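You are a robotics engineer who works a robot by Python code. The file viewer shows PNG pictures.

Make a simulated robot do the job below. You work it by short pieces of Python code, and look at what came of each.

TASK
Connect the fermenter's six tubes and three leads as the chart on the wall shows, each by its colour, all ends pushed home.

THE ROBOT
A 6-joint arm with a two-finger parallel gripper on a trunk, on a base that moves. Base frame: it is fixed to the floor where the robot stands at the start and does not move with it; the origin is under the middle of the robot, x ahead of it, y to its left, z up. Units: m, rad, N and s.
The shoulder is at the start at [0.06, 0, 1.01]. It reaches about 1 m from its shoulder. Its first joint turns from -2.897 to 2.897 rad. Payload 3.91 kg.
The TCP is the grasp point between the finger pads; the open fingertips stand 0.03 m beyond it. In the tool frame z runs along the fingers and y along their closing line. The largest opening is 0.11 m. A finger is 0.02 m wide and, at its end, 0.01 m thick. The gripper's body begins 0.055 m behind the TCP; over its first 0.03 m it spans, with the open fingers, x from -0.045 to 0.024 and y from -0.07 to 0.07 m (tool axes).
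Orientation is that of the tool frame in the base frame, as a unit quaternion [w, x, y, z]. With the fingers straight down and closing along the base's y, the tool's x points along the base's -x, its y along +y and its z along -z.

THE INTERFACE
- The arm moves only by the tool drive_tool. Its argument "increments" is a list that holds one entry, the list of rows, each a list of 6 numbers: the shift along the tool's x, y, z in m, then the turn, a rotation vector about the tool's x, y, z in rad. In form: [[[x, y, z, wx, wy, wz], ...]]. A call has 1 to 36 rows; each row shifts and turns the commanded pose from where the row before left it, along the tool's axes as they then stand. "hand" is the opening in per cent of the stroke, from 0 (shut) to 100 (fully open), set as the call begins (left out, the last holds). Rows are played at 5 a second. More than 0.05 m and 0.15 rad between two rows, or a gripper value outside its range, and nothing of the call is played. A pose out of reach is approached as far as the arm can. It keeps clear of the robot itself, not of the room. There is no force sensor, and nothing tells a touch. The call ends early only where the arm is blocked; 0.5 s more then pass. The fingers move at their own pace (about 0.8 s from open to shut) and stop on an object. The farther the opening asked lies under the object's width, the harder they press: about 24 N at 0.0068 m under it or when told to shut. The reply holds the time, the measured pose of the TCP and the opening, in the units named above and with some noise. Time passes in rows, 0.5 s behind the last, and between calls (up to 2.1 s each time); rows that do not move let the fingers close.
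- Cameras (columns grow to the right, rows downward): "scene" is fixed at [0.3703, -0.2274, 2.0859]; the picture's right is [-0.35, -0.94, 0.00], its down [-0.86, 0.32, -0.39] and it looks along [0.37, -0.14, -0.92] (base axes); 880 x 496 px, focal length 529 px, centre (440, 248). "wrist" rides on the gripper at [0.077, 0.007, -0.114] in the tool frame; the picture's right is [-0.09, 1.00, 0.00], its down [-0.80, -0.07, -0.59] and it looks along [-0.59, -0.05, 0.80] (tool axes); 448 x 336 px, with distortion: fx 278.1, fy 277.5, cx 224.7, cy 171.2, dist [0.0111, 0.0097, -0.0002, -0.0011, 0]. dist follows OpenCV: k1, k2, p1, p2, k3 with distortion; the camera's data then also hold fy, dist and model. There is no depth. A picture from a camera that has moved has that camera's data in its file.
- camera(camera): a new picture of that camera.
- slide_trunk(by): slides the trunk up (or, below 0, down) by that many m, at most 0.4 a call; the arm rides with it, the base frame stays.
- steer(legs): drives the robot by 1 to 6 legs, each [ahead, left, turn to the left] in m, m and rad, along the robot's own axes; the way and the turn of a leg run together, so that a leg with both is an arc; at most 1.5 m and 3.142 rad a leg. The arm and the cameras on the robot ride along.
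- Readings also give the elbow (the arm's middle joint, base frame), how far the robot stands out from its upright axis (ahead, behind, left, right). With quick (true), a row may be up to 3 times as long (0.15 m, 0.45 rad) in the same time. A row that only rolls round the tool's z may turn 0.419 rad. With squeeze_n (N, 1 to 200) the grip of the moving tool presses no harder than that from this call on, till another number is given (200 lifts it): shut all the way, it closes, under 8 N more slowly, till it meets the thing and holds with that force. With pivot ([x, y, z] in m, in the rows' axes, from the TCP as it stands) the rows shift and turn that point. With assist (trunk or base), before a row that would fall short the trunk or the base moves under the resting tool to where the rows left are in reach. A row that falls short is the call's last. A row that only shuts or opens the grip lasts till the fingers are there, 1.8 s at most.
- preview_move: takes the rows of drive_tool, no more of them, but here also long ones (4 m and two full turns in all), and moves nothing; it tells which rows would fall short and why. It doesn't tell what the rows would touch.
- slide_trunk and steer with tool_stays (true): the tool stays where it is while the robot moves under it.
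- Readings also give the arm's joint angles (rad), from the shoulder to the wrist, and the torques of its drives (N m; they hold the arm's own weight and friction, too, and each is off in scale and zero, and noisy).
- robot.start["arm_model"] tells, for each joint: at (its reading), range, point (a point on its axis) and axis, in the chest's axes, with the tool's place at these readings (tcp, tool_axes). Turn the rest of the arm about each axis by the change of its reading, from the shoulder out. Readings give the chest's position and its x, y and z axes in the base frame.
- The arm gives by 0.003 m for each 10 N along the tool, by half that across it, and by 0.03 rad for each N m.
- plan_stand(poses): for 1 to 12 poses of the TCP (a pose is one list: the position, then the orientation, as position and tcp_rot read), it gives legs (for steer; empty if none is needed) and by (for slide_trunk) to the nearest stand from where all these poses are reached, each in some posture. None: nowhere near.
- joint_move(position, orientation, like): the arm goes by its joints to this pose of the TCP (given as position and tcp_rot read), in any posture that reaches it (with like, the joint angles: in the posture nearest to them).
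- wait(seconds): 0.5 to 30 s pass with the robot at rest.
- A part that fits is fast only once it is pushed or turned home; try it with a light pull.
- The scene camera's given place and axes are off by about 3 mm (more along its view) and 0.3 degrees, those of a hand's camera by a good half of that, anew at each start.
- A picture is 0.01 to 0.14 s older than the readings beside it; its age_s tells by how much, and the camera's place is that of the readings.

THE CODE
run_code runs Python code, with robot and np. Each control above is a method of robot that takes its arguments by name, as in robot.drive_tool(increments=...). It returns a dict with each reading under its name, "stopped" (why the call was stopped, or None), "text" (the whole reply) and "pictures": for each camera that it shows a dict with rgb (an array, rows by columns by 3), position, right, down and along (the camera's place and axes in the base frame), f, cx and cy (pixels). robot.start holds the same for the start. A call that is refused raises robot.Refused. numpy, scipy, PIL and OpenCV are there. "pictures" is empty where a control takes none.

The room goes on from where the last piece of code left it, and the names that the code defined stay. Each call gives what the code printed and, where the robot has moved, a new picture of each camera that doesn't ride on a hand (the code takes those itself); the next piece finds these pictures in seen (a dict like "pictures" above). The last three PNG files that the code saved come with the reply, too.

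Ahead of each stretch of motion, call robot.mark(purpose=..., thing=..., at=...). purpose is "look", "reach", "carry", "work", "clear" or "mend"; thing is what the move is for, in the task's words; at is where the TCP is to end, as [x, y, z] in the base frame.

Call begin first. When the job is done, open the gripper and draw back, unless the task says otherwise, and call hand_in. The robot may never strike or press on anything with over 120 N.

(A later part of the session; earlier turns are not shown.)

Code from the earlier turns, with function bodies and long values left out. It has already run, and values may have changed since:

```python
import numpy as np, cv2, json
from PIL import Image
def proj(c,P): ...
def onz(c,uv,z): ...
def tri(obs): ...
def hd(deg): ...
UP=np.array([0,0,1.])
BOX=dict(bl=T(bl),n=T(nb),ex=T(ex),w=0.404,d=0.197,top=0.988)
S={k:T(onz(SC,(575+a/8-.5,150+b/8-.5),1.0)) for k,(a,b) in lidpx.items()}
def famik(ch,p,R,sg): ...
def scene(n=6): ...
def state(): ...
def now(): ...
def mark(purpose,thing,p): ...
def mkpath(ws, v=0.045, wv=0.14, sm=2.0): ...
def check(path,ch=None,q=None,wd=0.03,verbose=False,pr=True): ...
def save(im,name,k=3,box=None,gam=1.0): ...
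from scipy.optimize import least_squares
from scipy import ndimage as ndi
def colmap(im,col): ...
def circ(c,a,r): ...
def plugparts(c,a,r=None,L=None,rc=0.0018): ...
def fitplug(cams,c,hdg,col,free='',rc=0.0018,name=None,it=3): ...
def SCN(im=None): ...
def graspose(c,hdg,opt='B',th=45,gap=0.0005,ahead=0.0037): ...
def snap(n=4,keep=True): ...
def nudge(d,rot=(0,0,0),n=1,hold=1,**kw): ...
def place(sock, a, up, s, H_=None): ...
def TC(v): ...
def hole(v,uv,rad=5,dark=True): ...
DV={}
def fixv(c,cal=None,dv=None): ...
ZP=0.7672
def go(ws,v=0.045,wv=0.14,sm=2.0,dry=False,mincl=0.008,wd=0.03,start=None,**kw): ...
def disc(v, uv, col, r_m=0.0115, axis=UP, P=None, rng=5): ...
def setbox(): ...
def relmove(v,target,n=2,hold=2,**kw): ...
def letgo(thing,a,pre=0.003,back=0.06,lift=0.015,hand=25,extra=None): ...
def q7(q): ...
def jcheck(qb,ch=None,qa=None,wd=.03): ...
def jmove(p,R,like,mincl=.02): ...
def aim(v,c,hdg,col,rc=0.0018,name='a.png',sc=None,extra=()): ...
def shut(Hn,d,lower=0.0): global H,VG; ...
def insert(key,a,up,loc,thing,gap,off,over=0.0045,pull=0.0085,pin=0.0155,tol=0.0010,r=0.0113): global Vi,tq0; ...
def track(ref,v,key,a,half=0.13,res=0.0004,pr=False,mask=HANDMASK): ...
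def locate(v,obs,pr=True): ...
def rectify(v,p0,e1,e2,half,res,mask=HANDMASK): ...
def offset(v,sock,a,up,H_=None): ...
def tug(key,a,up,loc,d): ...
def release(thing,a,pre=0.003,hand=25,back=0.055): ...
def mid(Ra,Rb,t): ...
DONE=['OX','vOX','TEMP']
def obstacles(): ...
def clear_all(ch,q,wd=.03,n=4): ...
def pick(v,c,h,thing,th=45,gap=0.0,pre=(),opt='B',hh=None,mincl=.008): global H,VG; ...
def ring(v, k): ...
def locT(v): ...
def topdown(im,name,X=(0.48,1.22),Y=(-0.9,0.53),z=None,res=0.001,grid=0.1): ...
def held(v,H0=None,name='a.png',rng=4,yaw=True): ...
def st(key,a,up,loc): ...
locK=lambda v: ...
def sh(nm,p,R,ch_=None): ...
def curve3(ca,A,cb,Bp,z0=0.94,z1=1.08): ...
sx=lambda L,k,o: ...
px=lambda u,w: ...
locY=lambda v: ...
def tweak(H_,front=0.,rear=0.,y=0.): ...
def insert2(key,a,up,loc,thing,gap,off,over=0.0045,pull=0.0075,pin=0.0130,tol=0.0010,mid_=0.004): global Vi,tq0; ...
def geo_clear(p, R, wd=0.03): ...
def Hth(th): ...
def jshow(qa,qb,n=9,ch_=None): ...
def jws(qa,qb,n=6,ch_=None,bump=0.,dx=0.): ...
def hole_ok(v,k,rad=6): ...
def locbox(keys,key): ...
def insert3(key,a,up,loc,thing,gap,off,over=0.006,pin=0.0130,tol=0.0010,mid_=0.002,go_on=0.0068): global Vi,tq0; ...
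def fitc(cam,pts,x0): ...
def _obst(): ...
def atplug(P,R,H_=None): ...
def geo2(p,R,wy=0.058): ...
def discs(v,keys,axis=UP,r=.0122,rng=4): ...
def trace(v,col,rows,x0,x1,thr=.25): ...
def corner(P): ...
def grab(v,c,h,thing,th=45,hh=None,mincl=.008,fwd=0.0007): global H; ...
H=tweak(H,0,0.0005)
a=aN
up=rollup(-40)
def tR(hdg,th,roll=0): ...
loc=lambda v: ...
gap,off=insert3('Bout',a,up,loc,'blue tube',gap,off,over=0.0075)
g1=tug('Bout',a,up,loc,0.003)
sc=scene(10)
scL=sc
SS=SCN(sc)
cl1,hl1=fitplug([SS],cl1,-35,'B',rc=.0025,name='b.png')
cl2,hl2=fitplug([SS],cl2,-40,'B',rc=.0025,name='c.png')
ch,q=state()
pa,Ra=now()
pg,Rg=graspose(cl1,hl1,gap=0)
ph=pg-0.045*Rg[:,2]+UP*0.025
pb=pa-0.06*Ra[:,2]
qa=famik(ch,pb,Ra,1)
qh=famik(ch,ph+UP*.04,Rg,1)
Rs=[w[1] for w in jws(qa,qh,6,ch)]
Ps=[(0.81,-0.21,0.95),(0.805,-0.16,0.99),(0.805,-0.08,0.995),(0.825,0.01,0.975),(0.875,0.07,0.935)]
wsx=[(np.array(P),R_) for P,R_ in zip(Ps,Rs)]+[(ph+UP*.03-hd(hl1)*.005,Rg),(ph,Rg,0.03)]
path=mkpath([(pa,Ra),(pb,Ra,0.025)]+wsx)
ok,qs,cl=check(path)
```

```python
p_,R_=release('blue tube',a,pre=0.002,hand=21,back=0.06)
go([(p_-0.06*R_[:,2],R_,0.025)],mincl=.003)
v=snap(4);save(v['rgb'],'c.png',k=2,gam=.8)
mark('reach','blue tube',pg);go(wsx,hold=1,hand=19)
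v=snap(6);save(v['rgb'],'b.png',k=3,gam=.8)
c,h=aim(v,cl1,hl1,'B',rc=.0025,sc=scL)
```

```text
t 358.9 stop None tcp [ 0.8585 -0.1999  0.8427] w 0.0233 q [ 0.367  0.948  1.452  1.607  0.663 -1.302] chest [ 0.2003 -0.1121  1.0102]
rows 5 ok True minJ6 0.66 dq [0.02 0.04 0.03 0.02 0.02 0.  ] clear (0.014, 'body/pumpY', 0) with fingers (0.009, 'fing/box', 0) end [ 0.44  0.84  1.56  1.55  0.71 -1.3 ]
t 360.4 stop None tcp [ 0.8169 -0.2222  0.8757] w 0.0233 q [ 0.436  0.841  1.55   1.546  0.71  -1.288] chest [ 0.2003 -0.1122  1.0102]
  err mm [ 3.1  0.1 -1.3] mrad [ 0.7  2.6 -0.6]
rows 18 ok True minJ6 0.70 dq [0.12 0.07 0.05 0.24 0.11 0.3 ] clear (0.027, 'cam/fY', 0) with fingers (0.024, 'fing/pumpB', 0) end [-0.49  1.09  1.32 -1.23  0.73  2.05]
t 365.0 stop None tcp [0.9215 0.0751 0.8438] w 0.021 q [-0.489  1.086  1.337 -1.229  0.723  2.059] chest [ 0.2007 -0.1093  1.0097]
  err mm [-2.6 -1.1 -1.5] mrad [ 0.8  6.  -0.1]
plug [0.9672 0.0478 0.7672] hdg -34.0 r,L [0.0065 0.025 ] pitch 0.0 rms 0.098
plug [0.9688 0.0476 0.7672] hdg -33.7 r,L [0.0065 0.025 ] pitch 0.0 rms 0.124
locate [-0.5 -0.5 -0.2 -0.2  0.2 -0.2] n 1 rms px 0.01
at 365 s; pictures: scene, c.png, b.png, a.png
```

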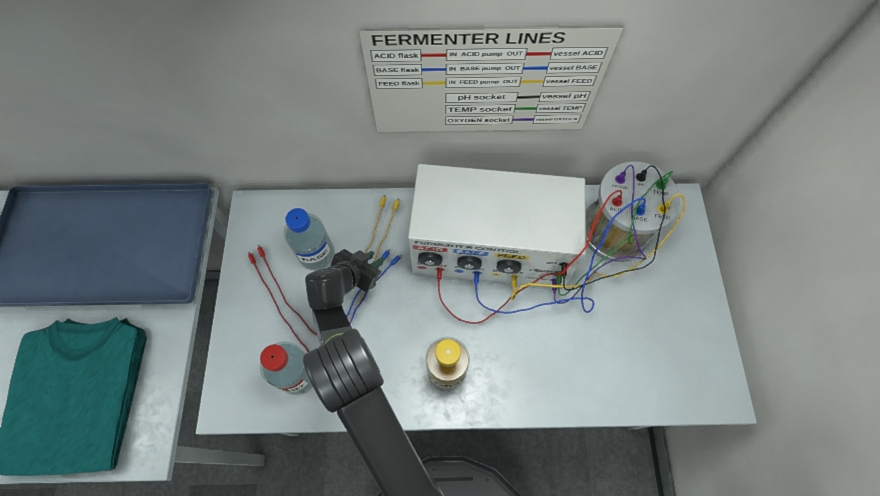

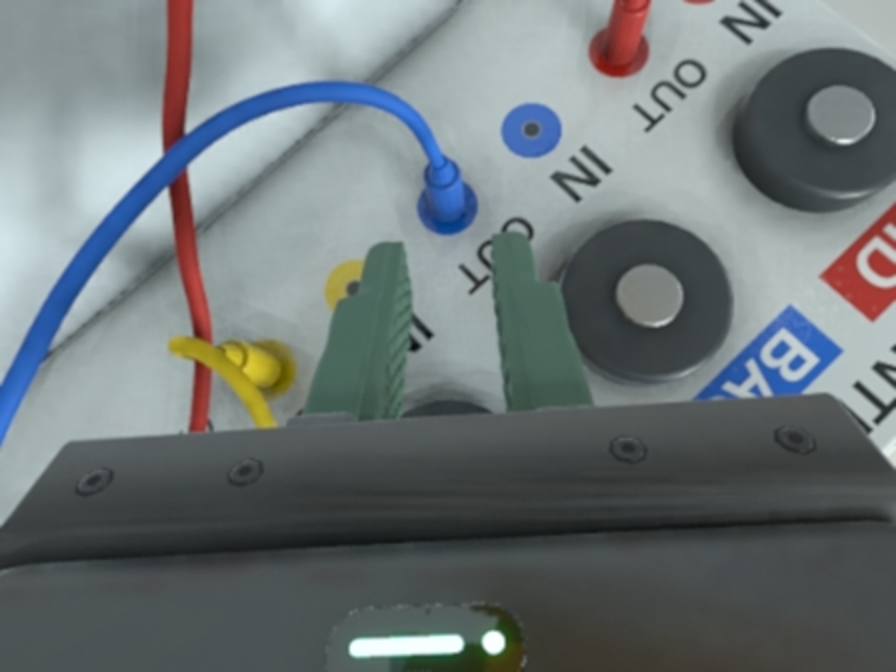

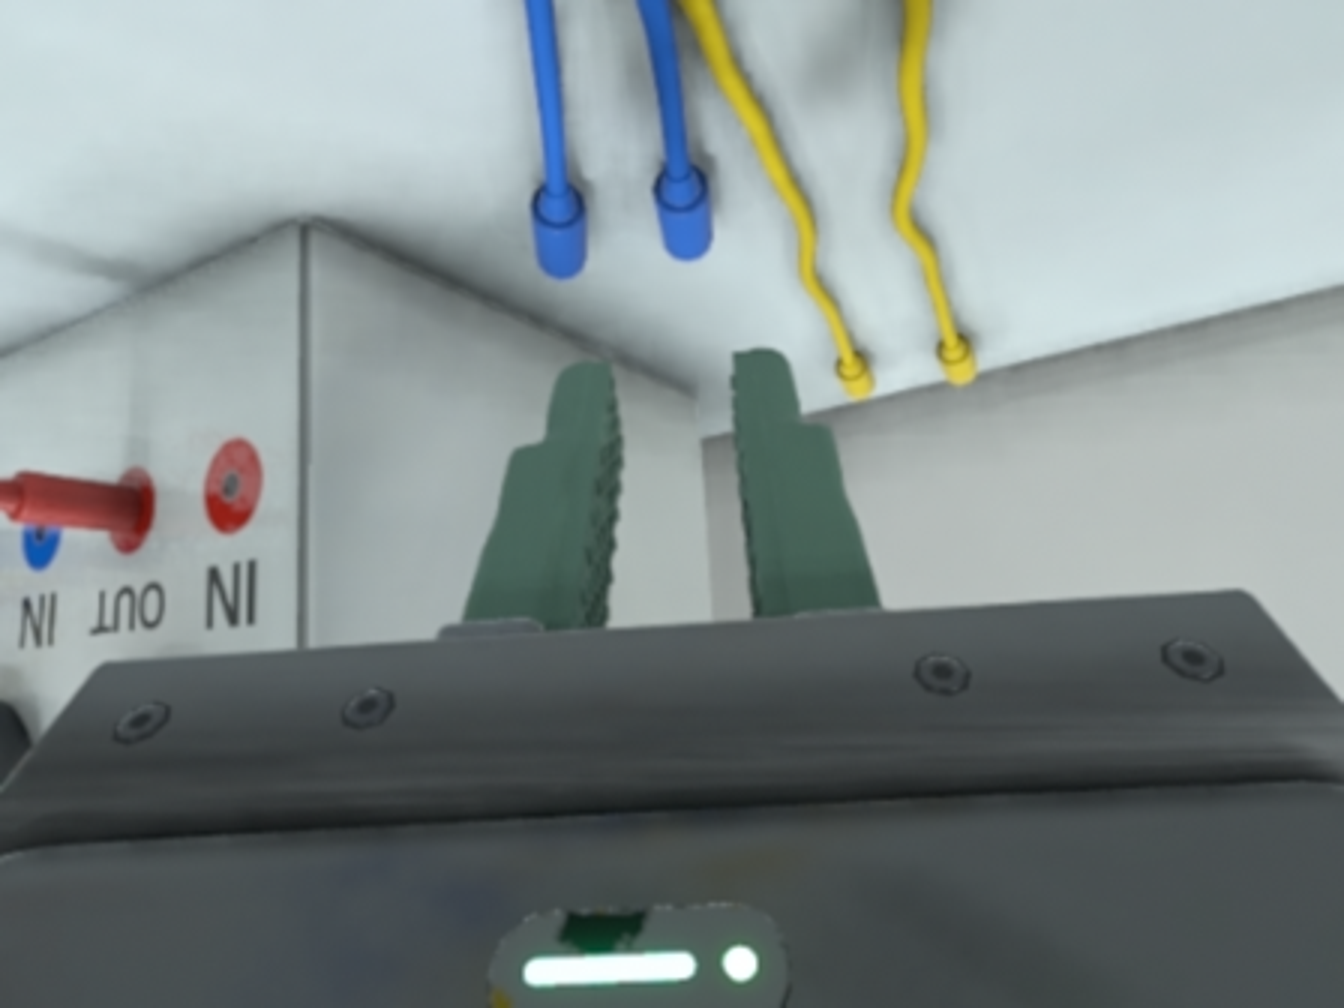

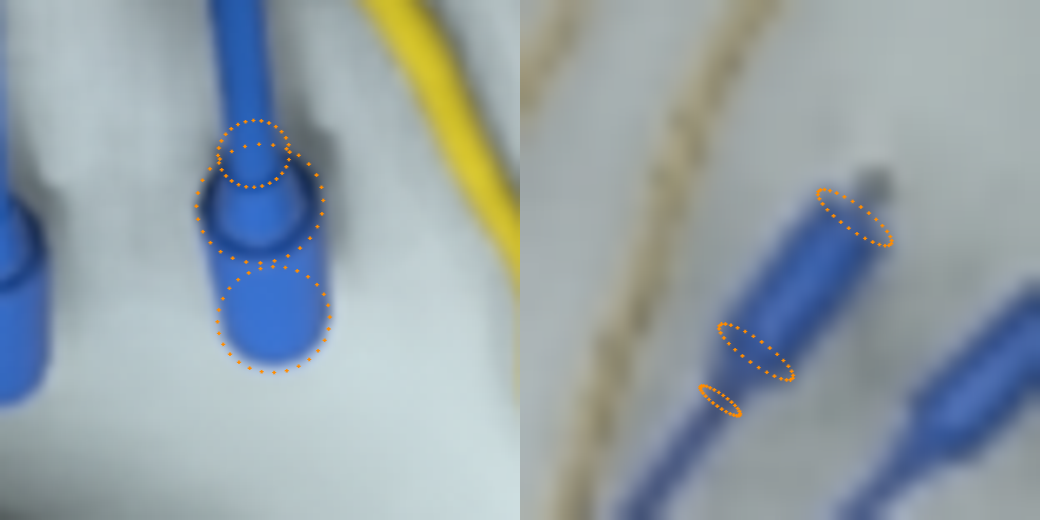

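```python
Hn,d,e=grab(v,c,h,'blue tube',fwd=0.0)
```

```text
rows 6 ok True minJ6 0.68 dq [0.02 0.04 0.03 0.03 0.01 0.02] clear (0.034, 'cam/table', 5) with fingers (0.001, 'fing/table', 5) end [-0.43  1.22  1.25 -1.31  0.68  2.11]
t 366.7 stop None tcp [0.9541 0.0579 0.7909] w 0.021 q [-0.433  1.216  1.236 -1.302  0.681  2.098] chest [ 0.2008 -0.1094  1.0097]
  err mm [ 1.8 -0.3  2. ] mrad [ 1.2 -2.1 -1.6]
front, rear off (mm) [[-0.53, -0.78, -2.84], [-0.76, -1.14, -2.0]]
d [-0.0006 -0.001  -0.0024] axial 1.6
t 367.2 stop None tcp [0.9531 0.0577 0.79  ] w 0.021 q [-0.433  1.216  1.241 -1.311  0.679  2.108] chest [ 0.2007 -0.1094  1.0097]
t 368.6 stop None tcp [0.9534 0.0578 0.7884] w 0.0123 q [-0.433  1.218  1.241 -1.312  0.681  2.11 ] chest [ 0.2007 -0.1094  1.0097]
front shift up -0.52 y -0.09 | rear up 0.47 y -0.30 mm
held {'c': array([ 0.0016, -0.0002,  0.0292]), 'a': array([-0.6785,  0.0049,  0.7346])} angle to z -42.7
axial after 1.0
at 369 s; pictures: scene, a.png, b.png
```

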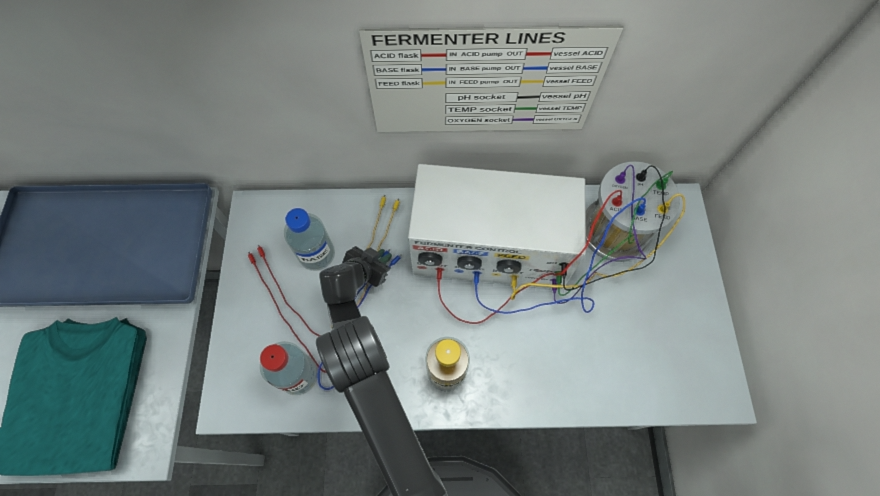

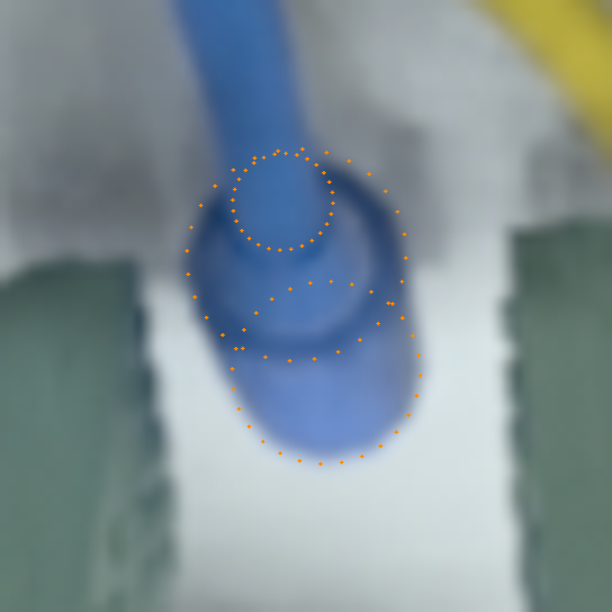

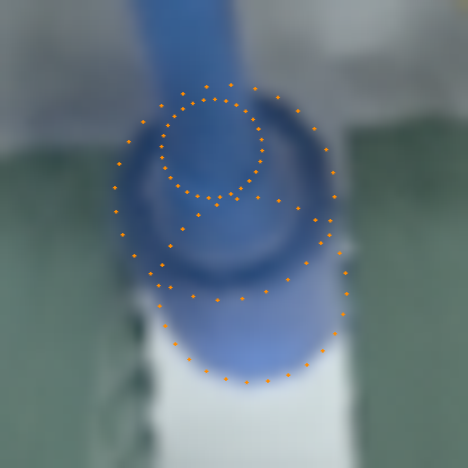

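```python
a=-UP;up=hd(228);ch,q=state();pa,Ra=now()
pv,Rv_=place(S['fB'],a,up,0.045);qv=famik(ch,pv,Rv_,1);print(qv)
Rs=[w[1] for w in jws(q,qv,5,ch)]
Ps=[(0.955,0.07,0.88),(0.945,0.095,0.98),(0.945,0.135,1.045),(0.955,0.18,1.065)]
ws=[(pa+UP*.03,Ra,0.03)]+[atplug(P,R_) for P,R_ in zip(Ps,Rs)]+[(pv+UP*.015+up*.012,Rv_),(pv,Rv_,0.02)]
path=go(ws,dry=True,wd=.013);ok,qs,cl=check(path,pr=False)
for (p_,R_),q_ in list(zip(path,qs))[::3]: a_=R_@H['a'];print(p_.round(3),q_.round(2),'hdg %.0f pitch %.0f'%(np.degrees(np.arctan2(a_[1],a_[0])),np.degrees(np.arcsin(a_[2]))),clear_all(ch,q_,n=1))
if ok and cl>=0.015 and np.abs(qs[:,4]).min()>0.35:
    mark('carry','blue tube',place(S['fB'],a,up,0.02)[0]);go(ws,hold=2,wd=.013)
    v=snap(6);save(v['rgb'],'b.png',k=3,gam=.8)
```

```text
[-0.4389  0.8748  0.8056  0.3754  0.7896  2.5818]
rows 20 ok True minJ6 0.68 dq [0.02 0.05 0.05 0.12 0.05 0.06] clear (0.041, 'body/fB', 3) with fingers (0.008, 'fing/table', 0) end [-0.44  0.87  0.81  0.38  0.79  2.58]
[0.953 0.058 0.789] [-0.43  1.22  1.24 -1.31  0.68  2.11] hdg -34 pitch -2 [(0.0, 'fing/table')]
[0.949 0.064 0.844] [-0.45  1.12  1.24 -1.14  0.72  2.06] hdg -39 pitch -4 [(0.046, 'body/fB')]
[0.938 0.084 0.925] [-0.49  0.98  1.17 -0.8   0.82  2.13] hdg -54 pitch -14 [(0.056, 'cam/fB')]
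[0.932 0.105 1.013] [-0.5   0.86  1.05 -0.5   0.94  2.22] hdg -65 pitch -28 [(0.096, 'fing/fB')]
[0.933 0.136 1.07 ] [-0.49  0.81  0.92 -0.24  1.01  2.37] hdg -73 pitch -47 [(0.088, 'fing/fB')]
[0.942 0.172 1.087] [-0.47  0.8   0.85  0.02  0.95  2.53] hdg -78 pitch -67 [(0.081, 'fing/fB')]
[0.957 0.208 1.072] [-0.44  0.84  0.83  0.34  0.81  2.58] hdg -81 pitch -88 [(0.062, 'fing/fB')]
rows 20 ok True minJ6 0.68 dq [0.02 0.05 0.05 0.12 0.05 0.06] clear (0.041, 'body/fB', 3) with fingers (0.008, 'fing/table', 0) end [-0.44  0.87  0.81  0.38  0.79  2.58]
t 373.1 stop None tcp [0.9621 0.2186 1.0599] w 0.0123 q [-0.443  0.867  0.817  0.374  0.784  2.581] chest [ 0.2007 -0.1094  1.0097]
  err mm [-2.6  0.2  1. ] mrad [-2.7 -4.7  3.6]
at 373 s; pictures: scene, b.png
```

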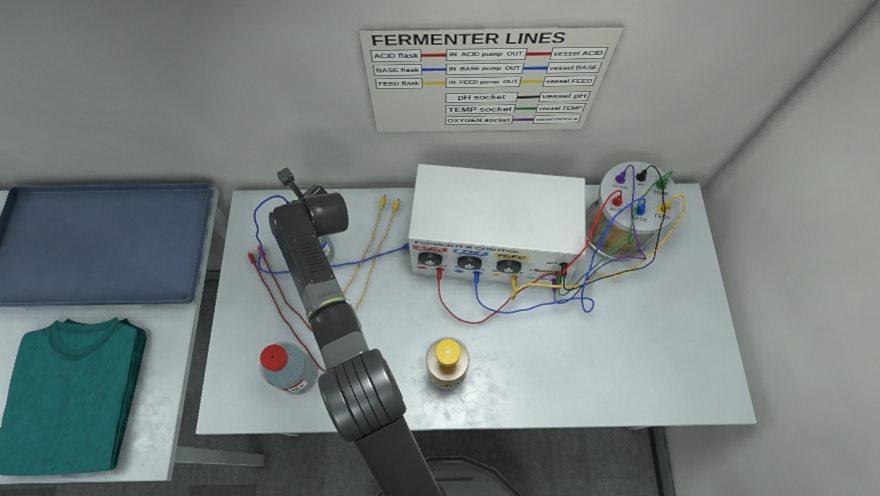

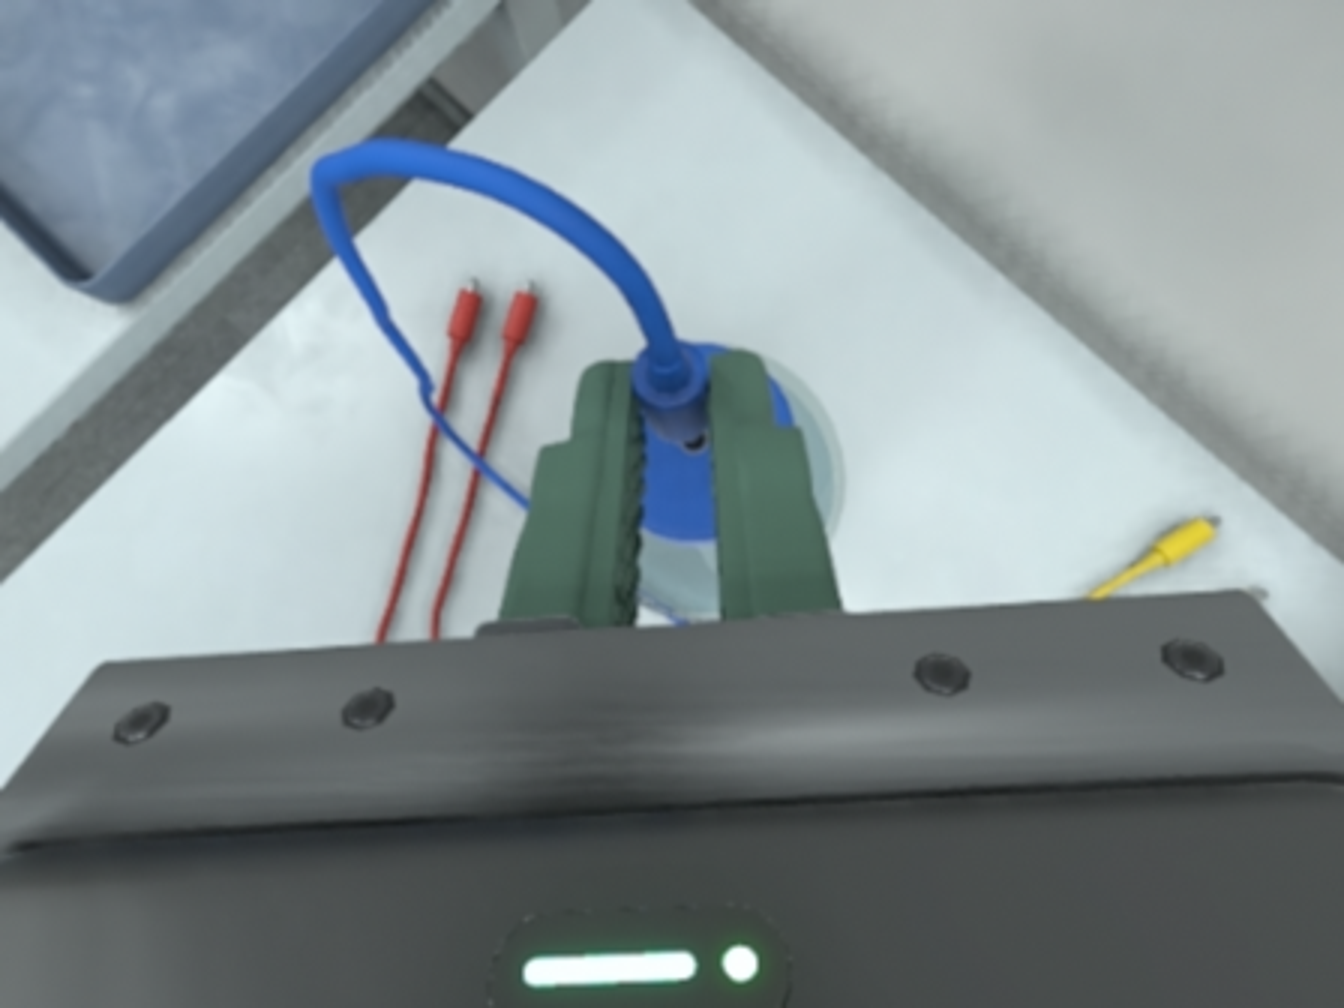

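```python
FM=np.zeros((336,448),np.uint8)   # fingers, plug and hand as they stand in the picture when shut
cv2.fillPoly(FM,[np.round(np.array([(575,352),(628,352),(632,330),(690,328),(712,343),(765,343),(780,418),(808,422),(850,605),(1344,580),(1344,1008),(0,1008),(0,655),(492,612),(533,440),(566,432)])/3).astype(np.int32)],1)
cv2.fillPoly(FM,[np.round(np.array([(655,455),(702,455),(710,612),(650,612)])/3).astype(np.int32)],0)
def capfit(v,P,col,r=None,pr=True,rng=7):
    cam=fixv(v);m=colmap(v['rgb'],col);c0=proj(cam,P);r0=r or 0.0257;E=[]
    for t in np.radians(np.arange(0,360,2.)):
        e=proj(cam,P+r0*np.array([np.cos(t),np.sin(t),0]));n=(e-c0)/np.linalg.norm(e-c0);s=np.arange(-rng,rng+.01,.25);Q=(e+s[:,None]*n).astype(np.float32)
        p=cv2.remap(ndi.gaussian_filter(m,.5),Q[:,0:1],Q[:,1:2],cv2.INTER_CUBIC)[:,0];g=-np.gradient(p);i=g[6:-6].argmax()+6
        u=e+n*(s[i]+0.25*0.5*(g[i-1]-g[i+1])/(g[i-1]-2*g[i]+g[i+1]-1e-9))
        bad=any(FM[int(round(w[1])),int(round(w[0]))] for w in (u,u-1.5*n,u+1.5*n) if 0<=w[0]<447 and 0<=w[1]<335)
        if not bad and p[max(i-8,0)]-p[min(i+8,len(p)-1)]>0.45*p[:12].max() and p[max(i-8,0)]>0.35: E.append(u)
    E=np.array(E);W=np.array([onz(cam,u,P[2]) for u in E])[:,:2]
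    s=least_squares(lambda x:np.linalg.norm(W-x[:2],axis=1)-(r or x[2]),np.r_[P[:2],r0],loss='cauchy',f_scale=.0003,x_scale=.001)
    if pr: print('cap',s.x.round(4),'n',len(E),'inl',(np.abs(s.fun)<.0004).sum())
    return np.r_[s.x[:2],P[2]],s.x[2],E
Pc,rc_,E=capfit(v,S['fB'],'B');uh=px(693.5,438);print('hole',onz(fixv(v),uh,S['fB'][2]),'scene',S['fB'])
print(tri([(fixv(v),proj(fixv(v),Pc)),(SCN(scL),np.array([296.15,217.3]))]))
def capshow(v,Pc,r,E,name='a.png'):
    K=8;x0,y0=180,100;im=np.array(Image.fromarray(np.clip(255*(v['rgb']/255)**.7,0,255).astype(np.uint8)).crop((x0,y0,x0+100,y0+100)).resize((800,800),Image.BICUBIC))
    f=lambda U:np.round(((np.array(U)-[x0,y0]+.5)*K-.5)*16).astype(int)
    for u in f(E): cv2.circle(im,tuple(u.tolist()),30,(255,0,255),-1,cv2.LINE_AA,4)
    for rr in (r,0.0028):
        for u in f(proj(fixv(v),circ(Pc,UP,rr))): cv2.circle(im,tuple(u.tolist()),24,(0,255,255),-1,cv2.LINE_AA,4)
    pp=plugparts(H['c'],H['a'])
    for u in f(proj(TC(v),pp[0])): cv2.circle(im,tuple(u.tolist()),20,(255,140,0),-1,cv2.LINE_AA,4)
    Image.fromarray(im).save(name)
capshow(v,Pc,rc_,E)
```

```text
cap [0.9785 0.234  0.0263] n 24 inl 24
hole [0.9791 0.2346 0.9812] scene [0.9786 0.2333 0.9812]
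(array([0.9786, 0.2337, 0.9809]), [array([0.34, 0.17]), array([-0.13,  0.03])])
at 373 s; pictures: a.png
```

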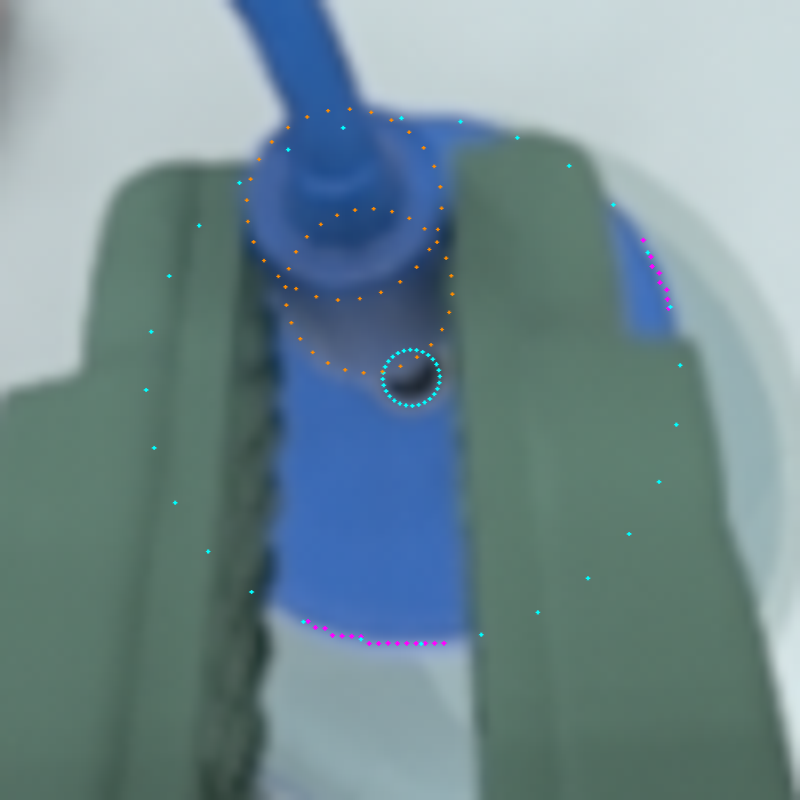

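```python
S['fB']=Pc.copy();OB=obstacles();RCAP=0.0263
def locflask(key,scale=True):
    def f(v):
        global CAPL
        Pc,r_,E=capfit(v,S[key],key[1],r=None if scale else RCAP);r_=r_ if scale else RCAP;CAPL=(Pc,r_,E);cam=fixv(v)
        return [(S[key]+RCAP*hd(t),proj(cam,Pc+r_*hd(t))) for t in (0,90,180,270)]
    return f
gap,off=offset(v,S['fB'],a,up);mark('work','blue tube',place(S['fB'],a,up,0)[0])
nudge(a*(gap-0.0138)-off,n=3,hold=2)
v=snap(6);loc=locflask('fB');ob=loc(v);capshow(v,*CAPL);locate(v,ob);gap,off=offset(v,S['fB'],a,up)
```

```text
gap 46.0 mm | pin tip off: up 2.56 left -1.46 mm | tilt up -0.1 left 0.3 deg
t 374.4 stop None tcp [0.9643 0.2204 1.026 ] w 0.0123 q [-0.443  0.902  0.841  0.396  0.728  2.548] chest [ 0.2008 -0.1094  1.0097]
cap [0.9779 0.2344 0.0258] n 67 inl 67
locate [ 0.3 -1.   2.9  0.  -0.3 -0.1] n 4 rms px 0.07
gap 14.9 mm | pin tip off: up -0.18 left -0.97 mm | tilt up 0.0 left 0.2 deg
at 374 s; pictures: scene, a.png
```

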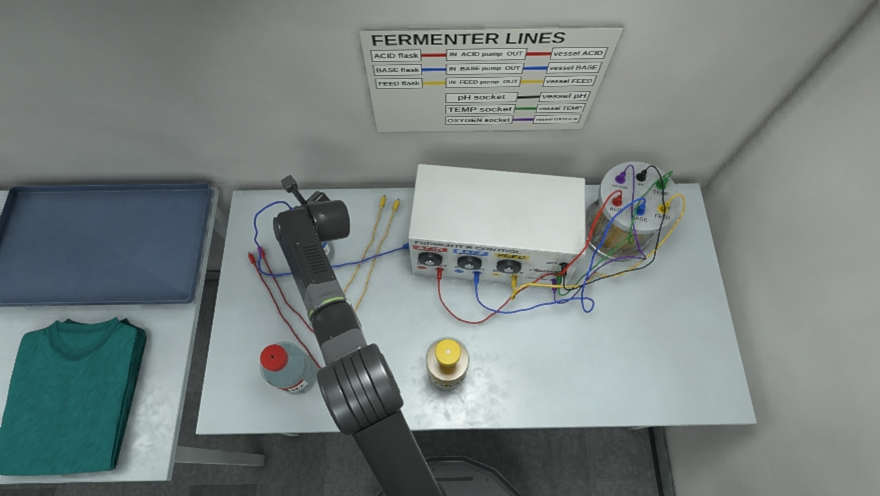

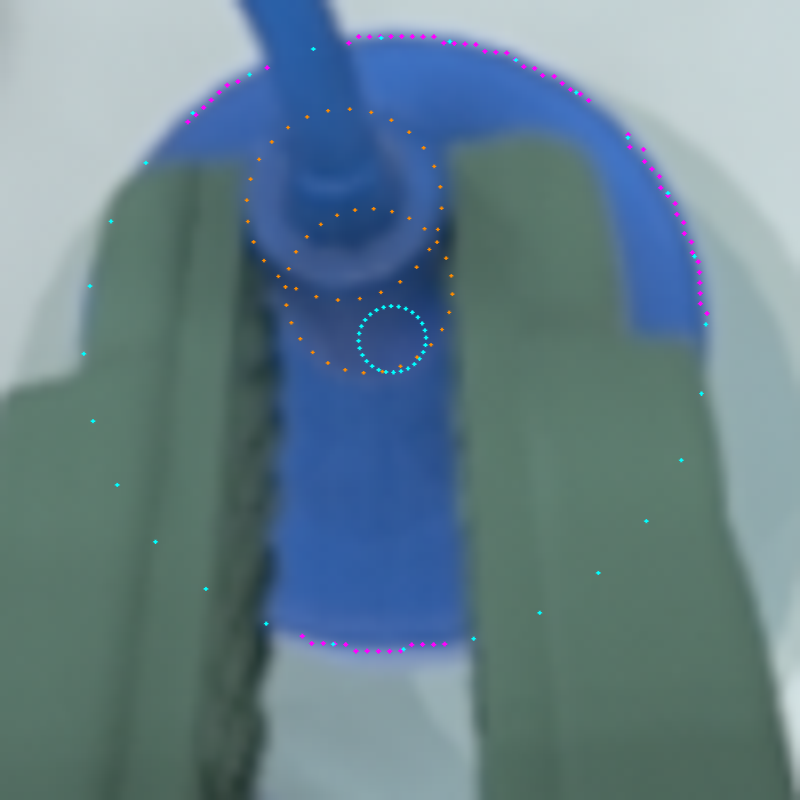

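```python
RCAP=0.0260;DV.pop(v['id']);locate(v,loc(v));gap,off=offset(v,S['fB'],a,up)
gap,off=insert3('fB',a,up,loc,'blue tube',gap,off,over=0.012,mid_=0.0,go_on=0.0082,tol=0.0012);capshow(Vi[-1],*CAPL)
```

```text
cap [0.9779 0.2344 0.0258] n 67 inl 67
locate [ 0.5 -0.6  1.  -0.  -0.2 -0.1] n 4 rms px 0.04
gap 13.0 mm | pin tip off: up -0.59 left -1.04 mm | tilt up 0.0 left 0.2 deg
t 375.4 stop None tcp [0.9655 0.2206 1.0169] w 0.0123 q [-0.442  0.915  0.85   0.412  0.705  2.529] chest [ 0.2002 -0.1095  1.0098]
cap [0.9781 0.2348 0.026 ] n 93 inl 91
gap 3.0 mm | pin tip off: up -1.37 left -0.30 mm | tilt up -0.3 left 0.3 deg
   force [-0.5 -1.5 -5.4] along 5.4
t 376.3 stop None tcp [0.9655 0.2204 1.0104] w 0.0123 q [-0.438  0.92   0.862  0.435  0.679  2.505] chest [ 0.1984 -0.1108  1.011 ]
cap [0.9784 0.2336 0.0259] n 103 inl 102
gap -2.7 mm | pin tip off: up -1.38 left -0.15 mm | tilt up -1.1 left 0.3 deg
   force [ -2.2  -2.5 -13.1] along 13.1
commanded gap -12.0
at 376 s; pictures: scene, b.png, a.png
```

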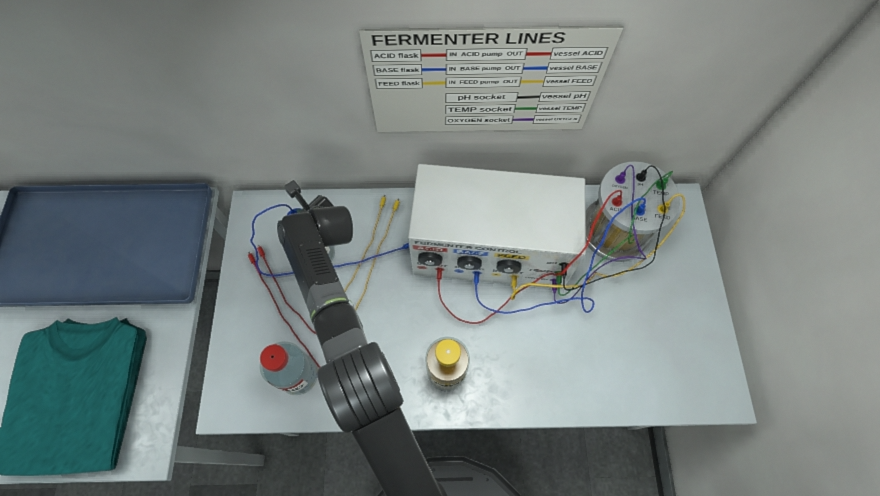

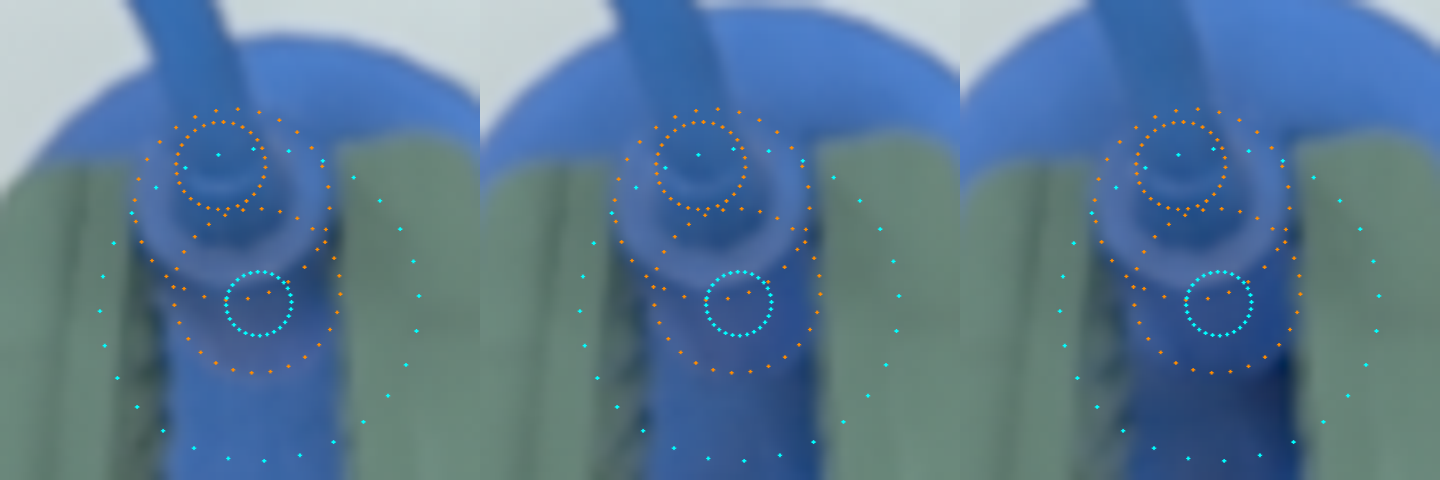

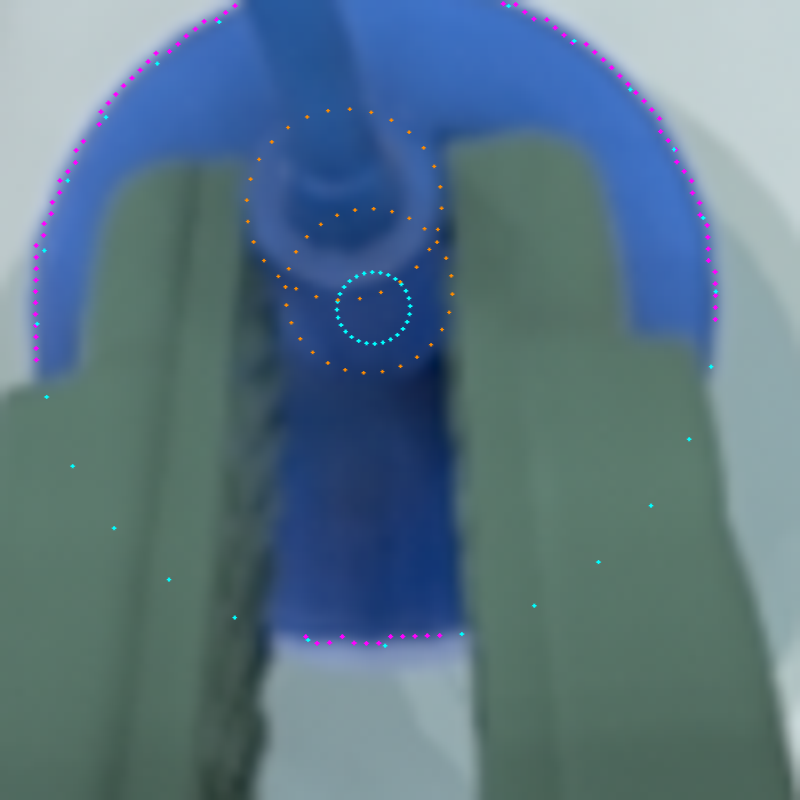

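```python
g1=tug('fB',a,up,loc,0.005)
if abs(g1-gap)<0.001: g2=tug('fB',a,up,loc,-(0.017+g1+0.002))
```

```text
t 377.0 stop None tcp [0.9652 0.2199 1.01  ] w 0.0122 q [-0.436  0.92   0.869  0.449  0.663  2.491] chest [ 0.1991 -0.1119  1.0097]
cap [0.979  0.234  0.0258] n 102 inl 102
gap -2.5 mm | pin tip off: up -1.38 left 0.03 mm | tilt up -1.9 left 0.4 deg
   force [ -3.7  -4.3 -21.7] along 21.7
t 377.9 stop None tcp [0.9658 0.2187 1.0113] w 0.0122 q [-0.442  0.92   0.848  0.405  0.712  2.534] chest [ 0.2007 -0.1089  1.0109]
cap [0.9783 0.2326 0.0259] n 105 inl 102
gap -2.5 mm | pin tip off: up -1.00 left -0.02 mm | tilt up 0.4 left 0.2 deg
   force [1.2 0.6 7.4] along -7.4
at 378 s; pictures: scene
```

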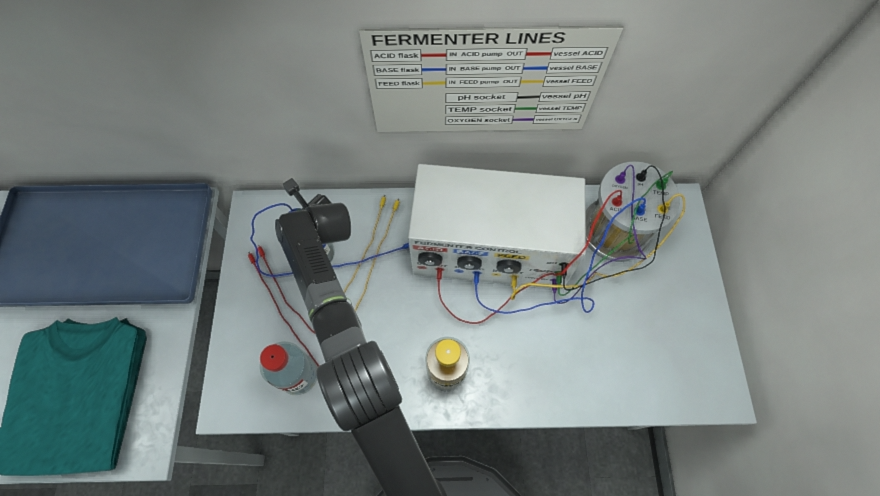

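```python
sc=scene(10);scL=sc;SS=SCN(sc);save(sc,'a.png',k=10,box=(340,190,440,290),gam=.8)
cg=onz(SS,np.array([407.,246.]),ZP);print(cg)
cl2,hl2=fitplug([SS],cg,-70,'B',rc=.0025,name='b.png')
e_=(cl2-BOX['bl'])@BOX['ex'];print('from box side',e_,BOX['bl'])
```

```text
[ 0.9926 -0.0123  0.7672]
plug [ 0.9919 -0.0042  0.7672] hdg -70.0 r,L [0.0065 0.025 ] pitch 0.0 rms 0.143
from box side 0.03239668789765332 [ 0.9117 -0.027   0.8249]
at 378 s; pictures: a.png, b.png
```

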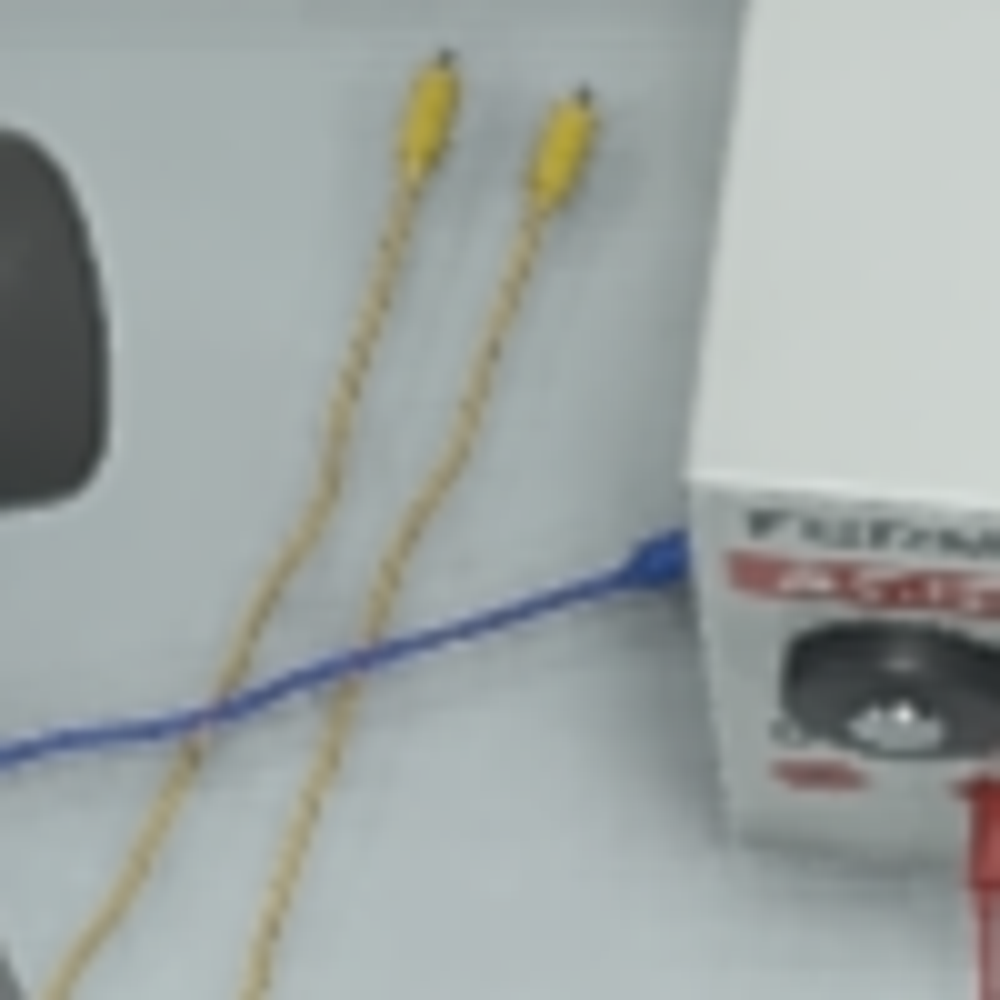

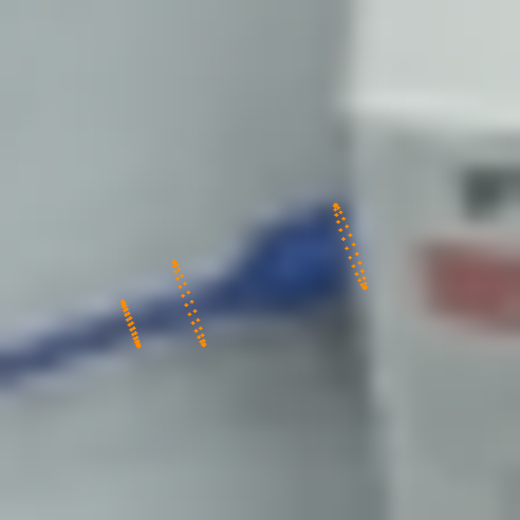

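```python
cl2=cl2+hd(-70)*0.0095;ch,q=state();S['fB'][2]-=0.002;DONE.append('fB');OB=obstacles()
for th_ in (45,42,40):
  for hh in (-75,-70,-65,-60,-55):
    p_,R_=graspose(cl2,hh,'B',th_,gap=0);q_=famik(ch,p_,R_,1)
    print(th_,hh,None if q_ is None else (q_.round(2),[x for x in clear_all(ch,q_,wd=.024,n=5) if x[1]!='fing/table'][:3]))
```

```text
45 -75 (array([-0.41,  1.46,  0.61, -0.8 ,  1.32,  2.03]), [(-0.014, 'fore/fB'), (-0.013, 'wrist/fB'), (0.008, 'fing/box')])
45 -70 (array([-0.41,  1.42,  0.71, -0.85,  1.23,  2.02]), [(0.001, 'wrist/fB'), (0.003, 'fore/fB'), (0.007, 'fing/box')])
45 -65 (array([-0.41,  1.38,  0.8 , -0.89,  1.13,  2.02]), [(0.005, 'fing/box'), (0.014, 'wrist/fB'), (0.02, 'fore/fB')])
45 -60 (array([-0.4 ,  1.35,  0.89, -0.95,  1.04,  2.01]), [(0.004, 'fing/box'), (0.021, 'body/box'), (0.026, 'wrist/fB')])
45 -55 (array([-0.39,  1.32,  0.96, -1.01,  0.96,  2.01]), [(0.003, 'fing/box'), (0.015, 'body/box'), (0.034, 'cam/table')])
42 -75 (array([-0.4 ,  1.44,  0.62, -0.76,  1.3 ,  2.01]), [(-0.013, 'fore/fB'), (-0.011, 'wrist/fB'), (0.008, 'fing/box')])
42 -70 (array([-0.4 ,  1.4 ,  0.71, -0.8 ,  1.21,  1.99]), [(0.003, 'fore/fB'), (0.004, 'wrist/fB'), (0.007, 'fing/box')])
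42 -65 (array([-0.4 ,  1.37,  0.8 , -0.84,  1.12,  1.98]), [(0.005, 'fing/box'), (0.017, 'wrist/fB'), (0.019, 'fore/fB')])
42 -60 (array([-0.39,  1.34,  0.88, -0.88,  1.03,  1.96]), [(0.004, 'fing/box'), (0.018, 'body/box'), (0.031, 'wrist/fB')])
42 -55 (array([-0.38,  1.31,  0.95, -0.94,  0.94,  1.95]), [(0.003, 'fing/box'), (0.012, 'body/box'), (0.042, 'cam/table')])
40 -75 (array([-0.39,  1.43,  0.62, -0.72,  1.29,  1.99]), [(-0.012, 'fore/fB'), (-0.01, 'wrist/fB'), (0.008, 'fing/box')])
40 -70 (array([-0.39,  1.39,  0.71, -0.76,  1.2 ,  1.97]), [(0.003, 'fore/fB'), (0.005, 'wrist/fB'), (0.007, 'fing/box')])
40 -65 (array([-0.39,  1.36,  0.79, -0.8 ,  1.11,  1.95]), [(0.005, 'fing/box'), (0.018, 'fore/fB'), (0.019, 'wrist/fB')])
40 -60 (array([-0.39,  1.33,  0.87, -0.84,  1.02,  1.93]), [(0.004, 'fing/box'), (0.016, 'body/box'), (0.032, 'wrist/fB')])
40 -55 (array([-0.38,  1.3 ,  0.94, -0.89,  0.94,  1.91]), [(0.003, 'fing/box'), (0.01, 'body/box'), (0.046, 'cam/fB')])
at 378 s; pictures: none, as the robot has not moved
```

```python
pg,Rg=graspose(cl2,-62,'B',40,gap=0);ph=pg+UP*0.05-hd(-62)*0.006
letgo('blue tube',-UP,pre=0.0035,back=0.055,lift=0.02,hand=22)
v=snap(4);save(v['rgb'],'c.png',k=2,gam=.8)
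ch,q=state();qh=famik(ch,ph+UP*.12,Rg,1);Rs=[w[1] for w in jws(q,qh,4,ch)]
Ps=[(0.935,0.145,1.065),(0.945,0.10,1.05),(0.96,0.055,1.015)]
ws=[(np.array(P),R_) for P,R_ in zip(Ps,Rs)]+[(ph+UP*.11,Rg),(ph,Rg,0.035)]
path=go(ws,dry=True,wd=.024);ok,qs,cl=check(path,pr=False)
for (p_,R_),q_ in list(zip(path,qs))[::3]: print(p_.round(3),q_.round(2),clear_all(ch,q_,wd=.024,n=2))
if ok and cl>=0.012:
    mark('reach','blue tube',pg);go(ws,hold=1,wd=.024)
    v=snap(6);save(v['rgb'],'b.png',k=3,gam=.8);c,h=fitplug([fixv(v)],cl2,-70,'B',rc=.0025,name='a.png')
```

```text
t 379.0 stop None tcp [0.9665 0.2206 1.0106] w 0.0242 q [-0.442  0.922  0.853  0.415  0.698  2.525] chest [ 0.2003 -0.1092  1.0112]
rows 5 ok True minJ6 0.70 dq [0.01 0.04 0.02 0.   0.02 0.01] clear (0.064, 'body/plug_fB', 0) with fingers (0.008, 'fing/fB', 0) end [-0.41  0.79  0.92  0.41  0.77  2.52]
t 380.5 stop None tcp [0.9408 0.1921 1.0718] w 0.0242 q [-0.417  0.791  0.922  0.407  0.768  2.531] chest [ 0.2004 -0.1099  1.0101]
  err mm [-0.4  0.1 -1.1] mrad [-0.2 -0.1  0.3]
rows 19 ok True minJ6 0.77 dq [0.01 0.05 0.02 0.09 0.06 0.07] clear (0.023, 'body/box', 15) with fingers (0.01, 'fing/box', 15) end [-0.4   1.26  0.85 -0.8   1.11  1.89]
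[0.94  0.191 1.071] [-0.42  0.79  0.92  0.41  0.77  2.53] [(0.048, 'fing/plug_fB'), (0.067, 'fing/fB')]
[0.937 0.165 1.068] [-0.42  0.79  0.9   0.24  0.89  2.43] [(0.058, 'fing/plug_fB'), (0.073, 'fing/fB')]
[0.939 0.126 1.059] [-0.42  0.83  0.86 -0.    1.05  2.26] [(0.087, 'fing/fB'), (0.093, 'fing/plug_fB')]
[0.95  0.086 1.039] [-0.42  0.89  0.82 -0.24  1.17  2.06] [(0.103, 'fing/box'), (0.113, 'body/box')]
[0.965 0.046 1.003] [-0.42  0.99  0.81 -0.49  1.23  1.88] [(0.053, 'fing/box'), (0.071, 'body/box')]
[0.983 0.01  0.939] [-0.4   1.13  0.82 -0.74  1.22  1.78] [(0.012, 'fing/box'), (0.024, 'body/box')]
[0.984 0.008 0.849] [-0.4   1.25  0.85 -0.79  1.12  1.88] [(0.01, 'fing/box'), (0.023, 'body/box')]
rows 19 ok True minJ6 0.77 dq [0.01 0.05 0.02 0.09 0.06 0.07] clear (0.023, 'body/box', 15) with fingers (0.01, 'fing/box', 15) end [-0.4   1.26  0.85 -0.8   1.11  1.89]
t 384.9 stop None tcp [0.9856 0.0056 0.8409] w 0.0242 q [-0.396  1.262  0.85  -0.794  1.114  1.885] chest [ 0.2008 -0.1098  1.0101]
  err mm [ 1.  -2.5  0.7] mrad [ 1.5  0.7 -3.5]
plug [ 0.9971 -0.015   0.7672] hdg -66.2 r,L [0.0065 0.025 ] pitch 0.0 rms 0.125
at 385 s; pictures: scene, c.png, b.png, a.png
```

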